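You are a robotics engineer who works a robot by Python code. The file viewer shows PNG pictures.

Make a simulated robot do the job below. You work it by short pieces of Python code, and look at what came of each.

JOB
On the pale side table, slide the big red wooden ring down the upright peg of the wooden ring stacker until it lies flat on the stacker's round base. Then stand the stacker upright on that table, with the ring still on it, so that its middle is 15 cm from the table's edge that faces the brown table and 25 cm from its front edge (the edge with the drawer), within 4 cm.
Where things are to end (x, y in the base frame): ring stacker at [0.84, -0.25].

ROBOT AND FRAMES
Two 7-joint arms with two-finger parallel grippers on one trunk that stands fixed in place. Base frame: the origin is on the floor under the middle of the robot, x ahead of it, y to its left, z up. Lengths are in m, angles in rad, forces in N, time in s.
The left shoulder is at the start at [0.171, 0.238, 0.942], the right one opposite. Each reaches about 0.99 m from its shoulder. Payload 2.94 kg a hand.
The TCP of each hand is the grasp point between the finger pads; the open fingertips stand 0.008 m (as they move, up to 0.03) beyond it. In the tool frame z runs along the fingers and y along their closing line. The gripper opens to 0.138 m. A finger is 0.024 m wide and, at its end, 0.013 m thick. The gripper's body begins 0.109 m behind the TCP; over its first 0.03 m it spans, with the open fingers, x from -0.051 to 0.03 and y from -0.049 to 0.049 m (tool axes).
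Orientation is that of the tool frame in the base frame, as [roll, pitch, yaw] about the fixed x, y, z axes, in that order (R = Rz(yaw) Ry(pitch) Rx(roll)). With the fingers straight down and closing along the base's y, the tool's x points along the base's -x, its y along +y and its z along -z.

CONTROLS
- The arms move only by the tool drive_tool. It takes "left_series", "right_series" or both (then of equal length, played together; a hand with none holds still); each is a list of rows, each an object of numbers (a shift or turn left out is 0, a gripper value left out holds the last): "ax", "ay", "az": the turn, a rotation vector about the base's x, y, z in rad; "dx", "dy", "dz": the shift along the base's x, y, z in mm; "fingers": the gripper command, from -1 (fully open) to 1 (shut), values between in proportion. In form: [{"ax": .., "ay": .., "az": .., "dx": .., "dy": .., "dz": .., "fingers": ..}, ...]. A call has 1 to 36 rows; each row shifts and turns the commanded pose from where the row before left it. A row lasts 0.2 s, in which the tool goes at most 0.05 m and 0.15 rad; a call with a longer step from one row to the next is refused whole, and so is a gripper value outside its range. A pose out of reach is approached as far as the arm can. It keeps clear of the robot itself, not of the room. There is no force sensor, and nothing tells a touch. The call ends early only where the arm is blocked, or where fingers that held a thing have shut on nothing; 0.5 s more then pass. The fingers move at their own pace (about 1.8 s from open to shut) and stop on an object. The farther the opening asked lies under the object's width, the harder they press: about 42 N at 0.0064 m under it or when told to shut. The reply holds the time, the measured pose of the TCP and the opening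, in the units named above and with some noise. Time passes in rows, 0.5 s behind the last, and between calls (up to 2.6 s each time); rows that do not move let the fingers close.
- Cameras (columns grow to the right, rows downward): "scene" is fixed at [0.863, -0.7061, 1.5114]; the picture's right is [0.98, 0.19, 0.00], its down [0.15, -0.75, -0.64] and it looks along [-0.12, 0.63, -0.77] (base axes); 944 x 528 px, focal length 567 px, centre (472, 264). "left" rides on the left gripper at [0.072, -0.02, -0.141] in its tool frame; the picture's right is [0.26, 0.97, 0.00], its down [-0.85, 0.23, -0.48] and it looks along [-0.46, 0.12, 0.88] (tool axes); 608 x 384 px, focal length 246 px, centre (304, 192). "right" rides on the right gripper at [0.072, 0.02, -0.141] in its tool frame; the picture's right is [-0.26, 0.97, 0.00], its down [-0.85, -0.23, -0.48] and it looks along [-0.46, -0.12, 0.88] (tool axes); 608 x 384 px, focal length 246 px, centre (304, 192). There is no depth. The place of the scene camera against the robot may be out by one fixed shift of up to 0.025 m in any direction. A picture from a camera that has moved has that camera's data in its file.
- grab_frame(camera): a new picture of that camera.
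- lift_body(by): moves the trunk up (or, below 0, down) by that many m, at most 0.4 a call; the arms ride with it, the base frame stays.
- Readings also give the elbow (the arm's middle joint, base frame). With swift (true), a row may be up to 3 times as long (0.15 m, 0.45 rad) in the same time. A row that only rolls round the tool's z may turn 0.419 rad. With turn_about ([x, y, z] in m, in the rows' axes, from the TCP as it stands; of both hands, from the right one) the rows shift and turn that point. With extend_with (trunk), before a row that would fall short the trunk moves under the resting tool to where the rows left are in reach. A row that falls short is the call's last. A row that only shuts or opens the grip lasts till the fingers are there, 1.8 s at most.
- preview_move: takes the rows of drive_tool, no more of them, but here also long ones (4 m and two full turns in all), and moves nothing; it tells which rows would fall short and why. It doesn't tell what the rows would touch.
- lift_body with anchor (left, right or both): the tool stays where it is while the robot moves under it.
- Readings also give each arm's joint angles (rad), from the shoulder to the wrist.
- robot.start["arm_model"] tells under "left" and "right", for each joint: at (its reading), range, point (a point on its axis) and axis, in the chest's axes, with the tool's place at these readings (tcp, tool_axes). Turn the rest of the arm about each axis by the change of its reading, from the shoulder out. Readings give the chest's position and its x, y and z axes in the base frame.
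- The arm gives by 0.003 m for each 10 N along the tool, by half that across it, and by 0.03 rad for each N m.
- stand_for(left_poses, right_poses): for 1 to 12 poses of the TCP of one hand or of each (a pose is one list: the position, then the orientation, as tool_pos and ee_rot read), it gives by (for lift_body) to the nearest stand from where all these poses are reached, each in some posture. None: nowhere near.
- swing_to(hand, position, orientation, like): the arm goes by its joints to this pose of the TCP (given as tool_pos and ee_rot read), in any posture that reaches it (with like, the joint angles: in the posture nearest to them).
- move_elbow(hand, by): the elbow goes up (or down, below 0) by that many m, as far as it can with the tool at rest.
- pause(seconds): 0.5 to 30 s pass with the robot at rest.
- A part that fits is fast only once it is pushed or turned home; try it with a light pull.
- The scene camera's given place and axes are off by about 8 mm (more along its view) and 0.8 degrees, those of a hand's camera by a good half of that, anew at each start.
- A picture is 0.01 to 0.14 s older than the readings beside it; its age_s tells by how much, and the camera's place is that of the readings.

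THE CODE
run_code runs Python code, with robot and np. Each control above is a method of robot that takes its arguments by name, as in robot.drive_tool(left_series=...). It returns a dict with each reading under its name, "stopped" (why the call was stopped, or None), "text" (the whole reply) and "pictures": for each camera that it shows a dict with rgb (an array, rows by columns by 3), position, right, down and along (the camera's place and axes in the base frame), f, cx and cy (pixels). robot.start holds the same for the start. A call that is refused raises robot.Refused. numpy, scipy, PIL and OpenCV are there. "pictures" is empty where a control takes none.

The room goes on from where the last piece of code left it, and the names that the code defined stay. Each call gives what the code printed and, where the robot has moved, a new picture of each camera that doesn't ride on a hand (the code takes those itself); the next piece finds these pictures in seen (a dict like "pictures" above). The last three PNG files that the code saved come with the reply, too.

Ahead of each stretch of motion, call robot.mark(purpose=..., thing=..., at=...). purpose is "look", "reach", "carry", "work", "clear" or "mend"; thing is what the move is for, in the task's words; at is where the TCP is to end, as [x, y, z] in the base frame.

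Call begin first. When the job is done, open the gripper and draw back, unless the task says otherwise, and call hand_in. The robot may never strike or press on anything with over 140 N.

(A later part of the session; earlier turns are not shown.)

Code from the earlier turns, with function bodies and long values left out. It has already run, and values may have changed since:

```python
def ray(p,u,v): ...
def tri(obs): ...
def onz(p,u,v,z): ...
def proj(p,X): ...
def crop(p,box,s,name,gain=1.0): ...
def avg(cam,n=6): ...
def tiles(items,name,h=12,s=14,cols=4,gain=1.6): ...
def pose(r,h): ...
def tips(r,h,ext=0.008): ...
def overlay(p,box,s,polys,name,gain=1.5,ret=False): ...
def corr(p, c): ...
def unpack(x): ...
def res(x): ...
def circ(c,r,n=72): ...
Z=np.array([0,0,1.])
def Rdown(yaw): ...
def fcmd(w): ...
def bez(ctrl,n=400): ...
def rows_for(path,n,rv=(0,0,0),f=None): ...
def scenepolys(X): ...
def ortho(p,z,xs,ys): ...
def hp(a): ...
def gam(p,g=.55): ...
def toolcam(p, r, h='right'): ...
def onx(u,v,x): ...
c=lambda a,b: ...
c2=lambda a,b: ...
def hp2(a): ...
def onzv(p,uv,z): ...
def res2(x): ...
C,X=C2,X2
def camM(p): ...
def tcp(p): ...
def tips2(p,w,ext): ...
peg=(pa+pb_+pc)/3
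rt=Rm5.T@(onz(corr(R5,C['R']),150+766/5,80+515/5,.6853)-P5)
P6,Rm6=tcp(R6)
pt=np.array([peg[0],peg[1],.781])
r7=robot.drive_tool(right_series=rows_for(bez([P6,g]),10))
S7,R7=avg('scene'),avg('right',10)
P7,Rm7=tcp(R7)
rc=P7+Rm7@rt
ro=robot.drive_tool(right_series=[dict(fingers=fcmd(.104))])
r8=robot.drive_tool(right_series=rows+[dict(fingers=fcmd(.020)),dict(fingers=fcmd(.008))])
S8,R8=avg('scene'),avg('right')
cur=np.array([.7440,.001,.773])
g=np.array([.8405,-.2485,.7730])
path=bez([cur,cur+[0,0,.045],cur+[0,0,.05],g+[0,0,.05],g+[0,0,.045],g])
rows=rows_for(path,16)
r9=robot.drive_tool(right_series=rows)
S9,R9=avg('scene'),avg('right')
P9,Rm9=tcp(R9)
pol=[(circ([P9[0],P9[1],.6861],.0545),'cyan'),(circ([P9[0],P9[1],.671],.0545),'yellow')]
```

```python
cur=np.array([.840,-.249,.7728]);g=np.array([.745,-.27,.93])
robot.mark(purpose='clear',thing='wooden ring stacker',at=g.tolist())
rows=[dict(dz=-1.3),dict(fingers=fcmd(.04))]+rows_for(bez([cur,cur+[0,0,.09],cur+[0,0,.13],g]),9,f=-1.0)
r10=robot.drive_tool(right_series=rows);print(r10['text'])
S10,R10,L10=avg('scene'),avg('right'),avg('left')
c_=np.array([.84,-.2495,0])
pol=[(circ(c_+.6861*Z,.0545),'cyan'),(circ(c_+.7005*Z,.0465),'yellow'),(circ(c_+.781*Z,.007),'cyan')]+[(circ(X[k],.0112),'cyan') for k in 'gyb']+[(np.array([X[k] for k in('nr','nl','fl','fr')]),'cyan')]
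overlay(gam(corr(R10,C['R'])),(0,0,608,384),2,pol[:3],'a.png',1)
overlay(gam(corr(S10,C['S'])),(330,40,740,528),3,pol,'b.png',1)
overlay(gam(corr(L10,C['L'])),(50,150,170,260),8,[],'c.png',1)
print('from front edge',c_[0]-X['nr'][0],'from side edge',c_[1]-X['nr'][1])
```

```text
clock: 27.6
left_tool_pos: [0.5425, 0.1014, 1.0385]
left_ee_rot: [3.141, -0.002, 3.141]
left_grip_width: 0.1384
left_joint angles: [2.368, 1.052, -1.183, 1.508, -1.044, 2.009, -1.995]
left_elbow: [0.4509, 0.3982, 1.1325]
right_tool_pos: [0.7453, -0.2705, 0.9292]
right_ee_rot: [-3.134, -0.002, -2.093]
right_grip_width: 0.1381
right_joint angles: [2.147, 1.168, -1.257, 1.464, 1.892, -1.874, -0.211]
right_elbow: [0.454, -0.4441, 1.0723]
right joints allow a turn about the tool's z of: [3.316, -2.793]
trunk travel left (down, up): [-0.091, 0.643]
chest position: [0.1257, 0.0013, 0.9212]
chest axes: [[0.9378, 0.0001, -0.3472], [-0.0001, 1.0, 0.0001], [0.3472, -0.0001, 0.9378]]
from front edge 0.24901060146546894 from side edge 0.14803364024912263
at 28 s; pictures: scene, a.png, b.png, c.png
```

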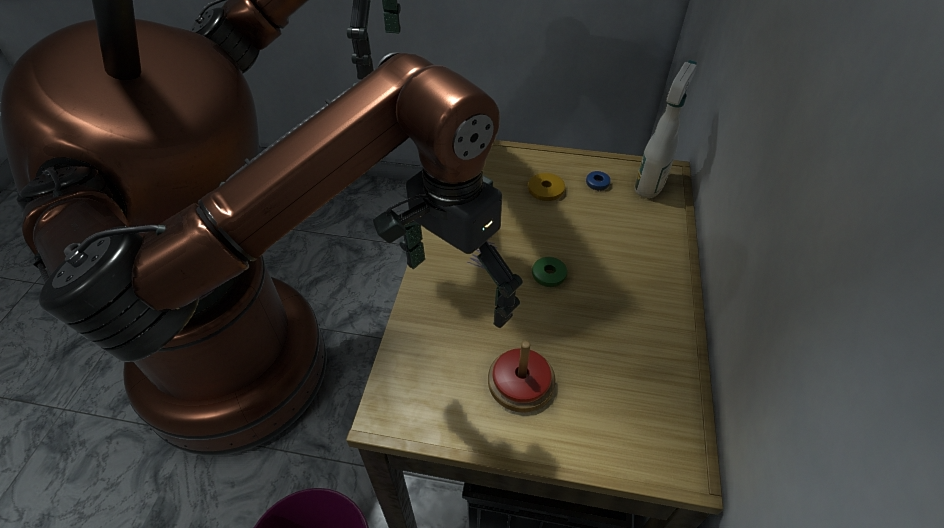

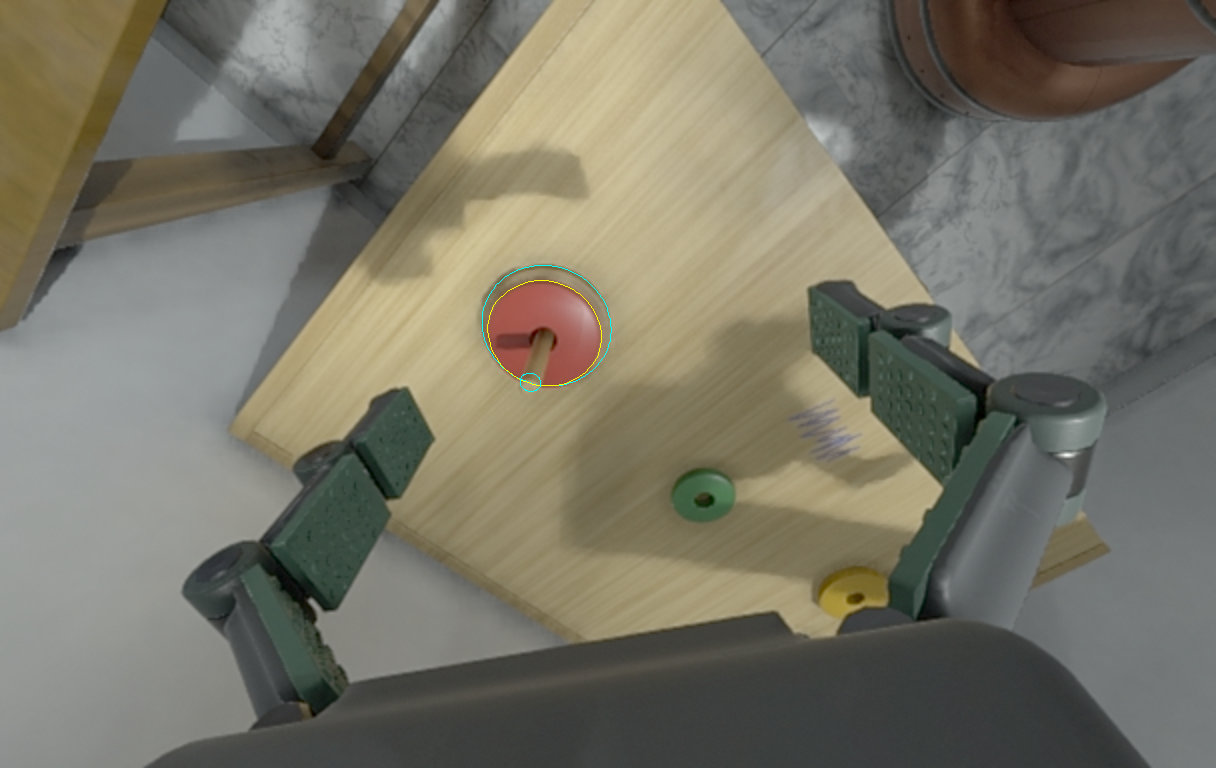

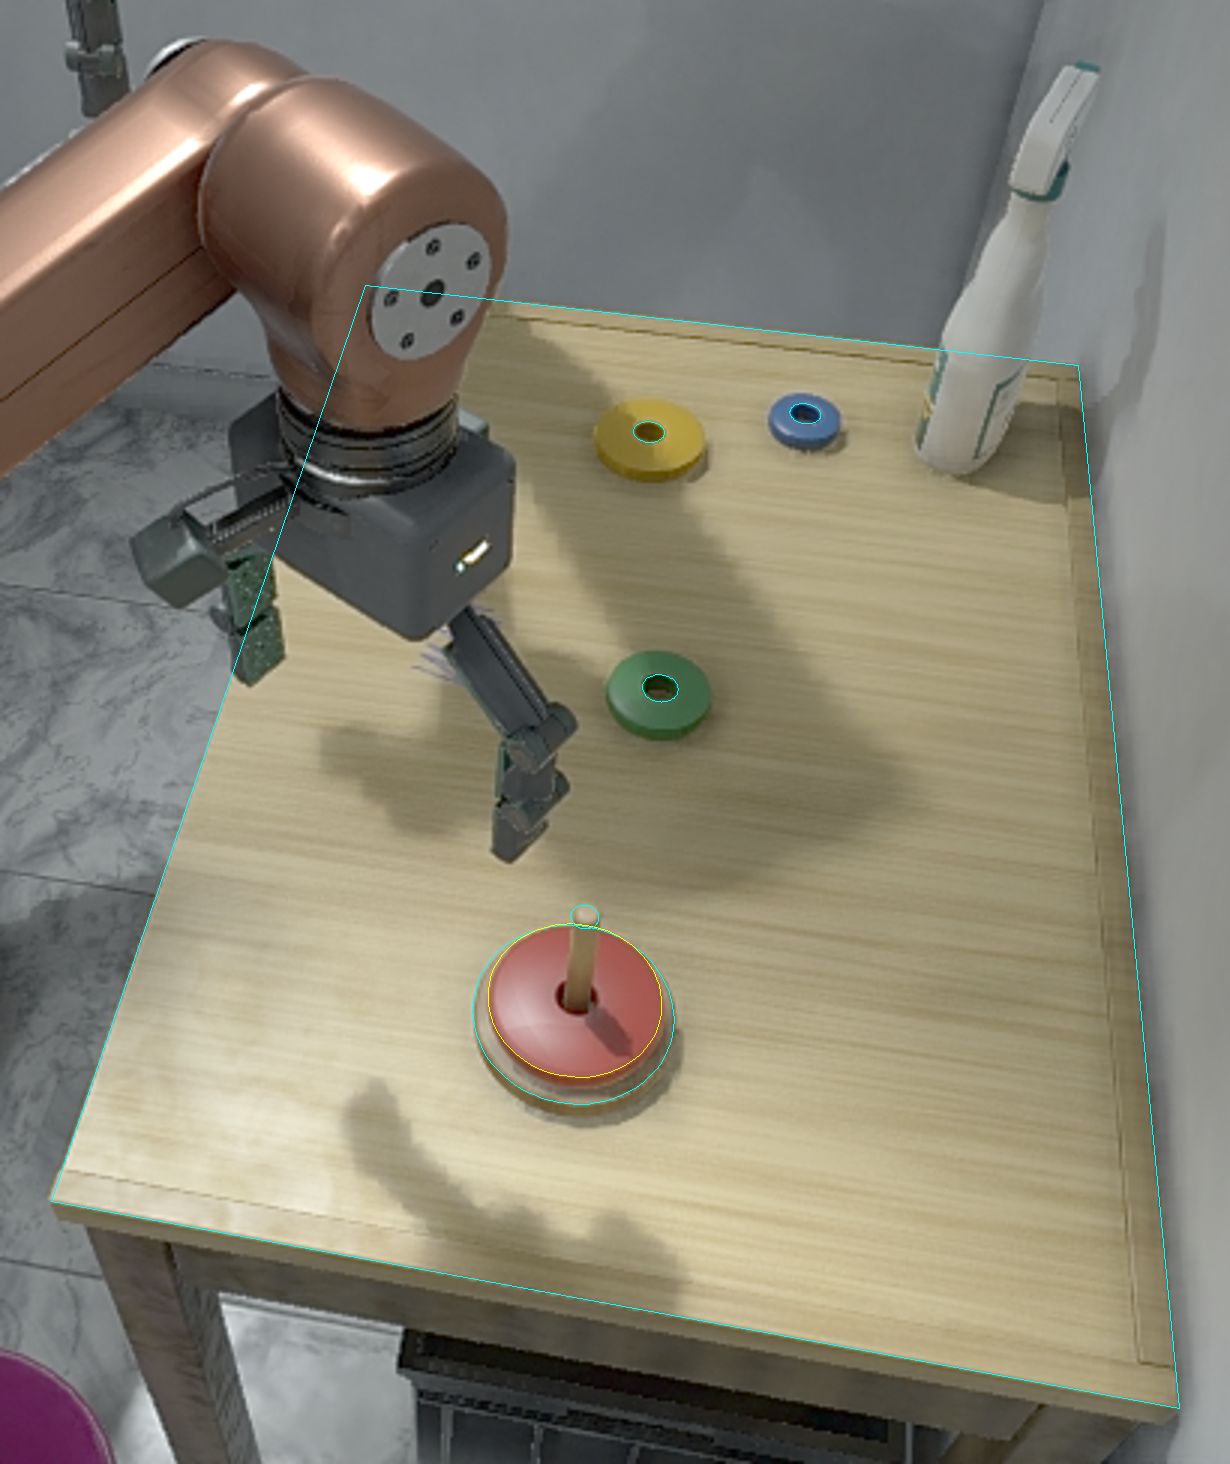

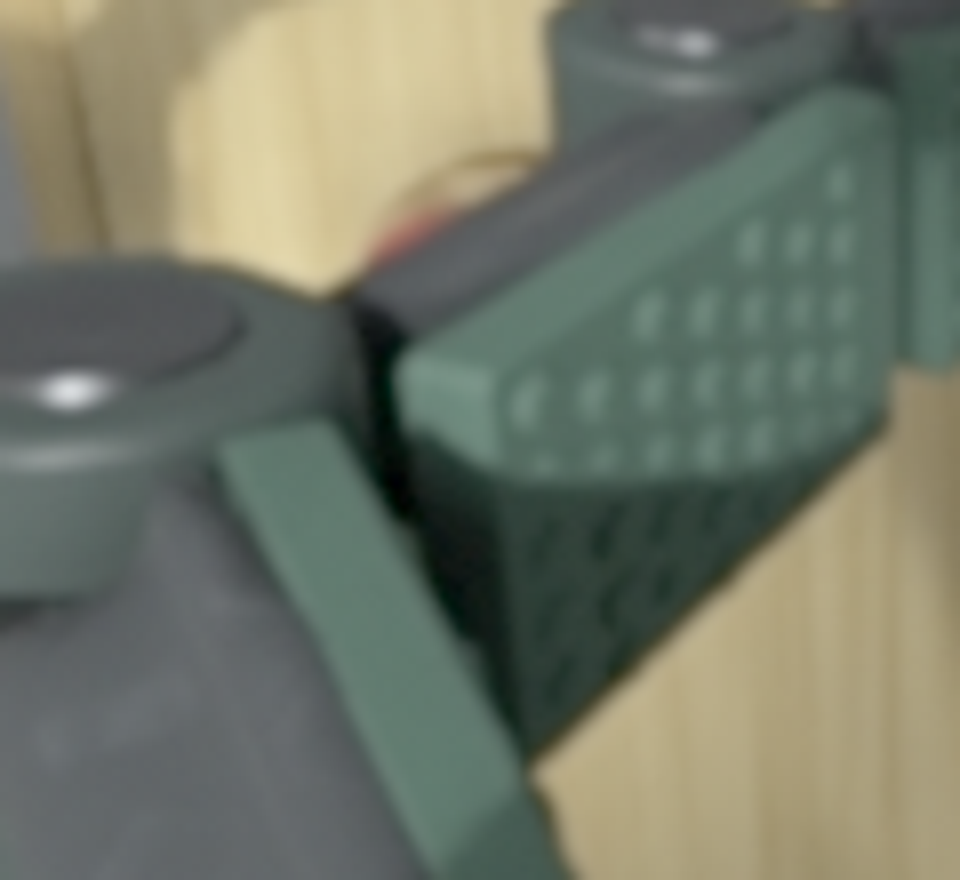

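Request:
hand_in()

```text
Handed in.
```

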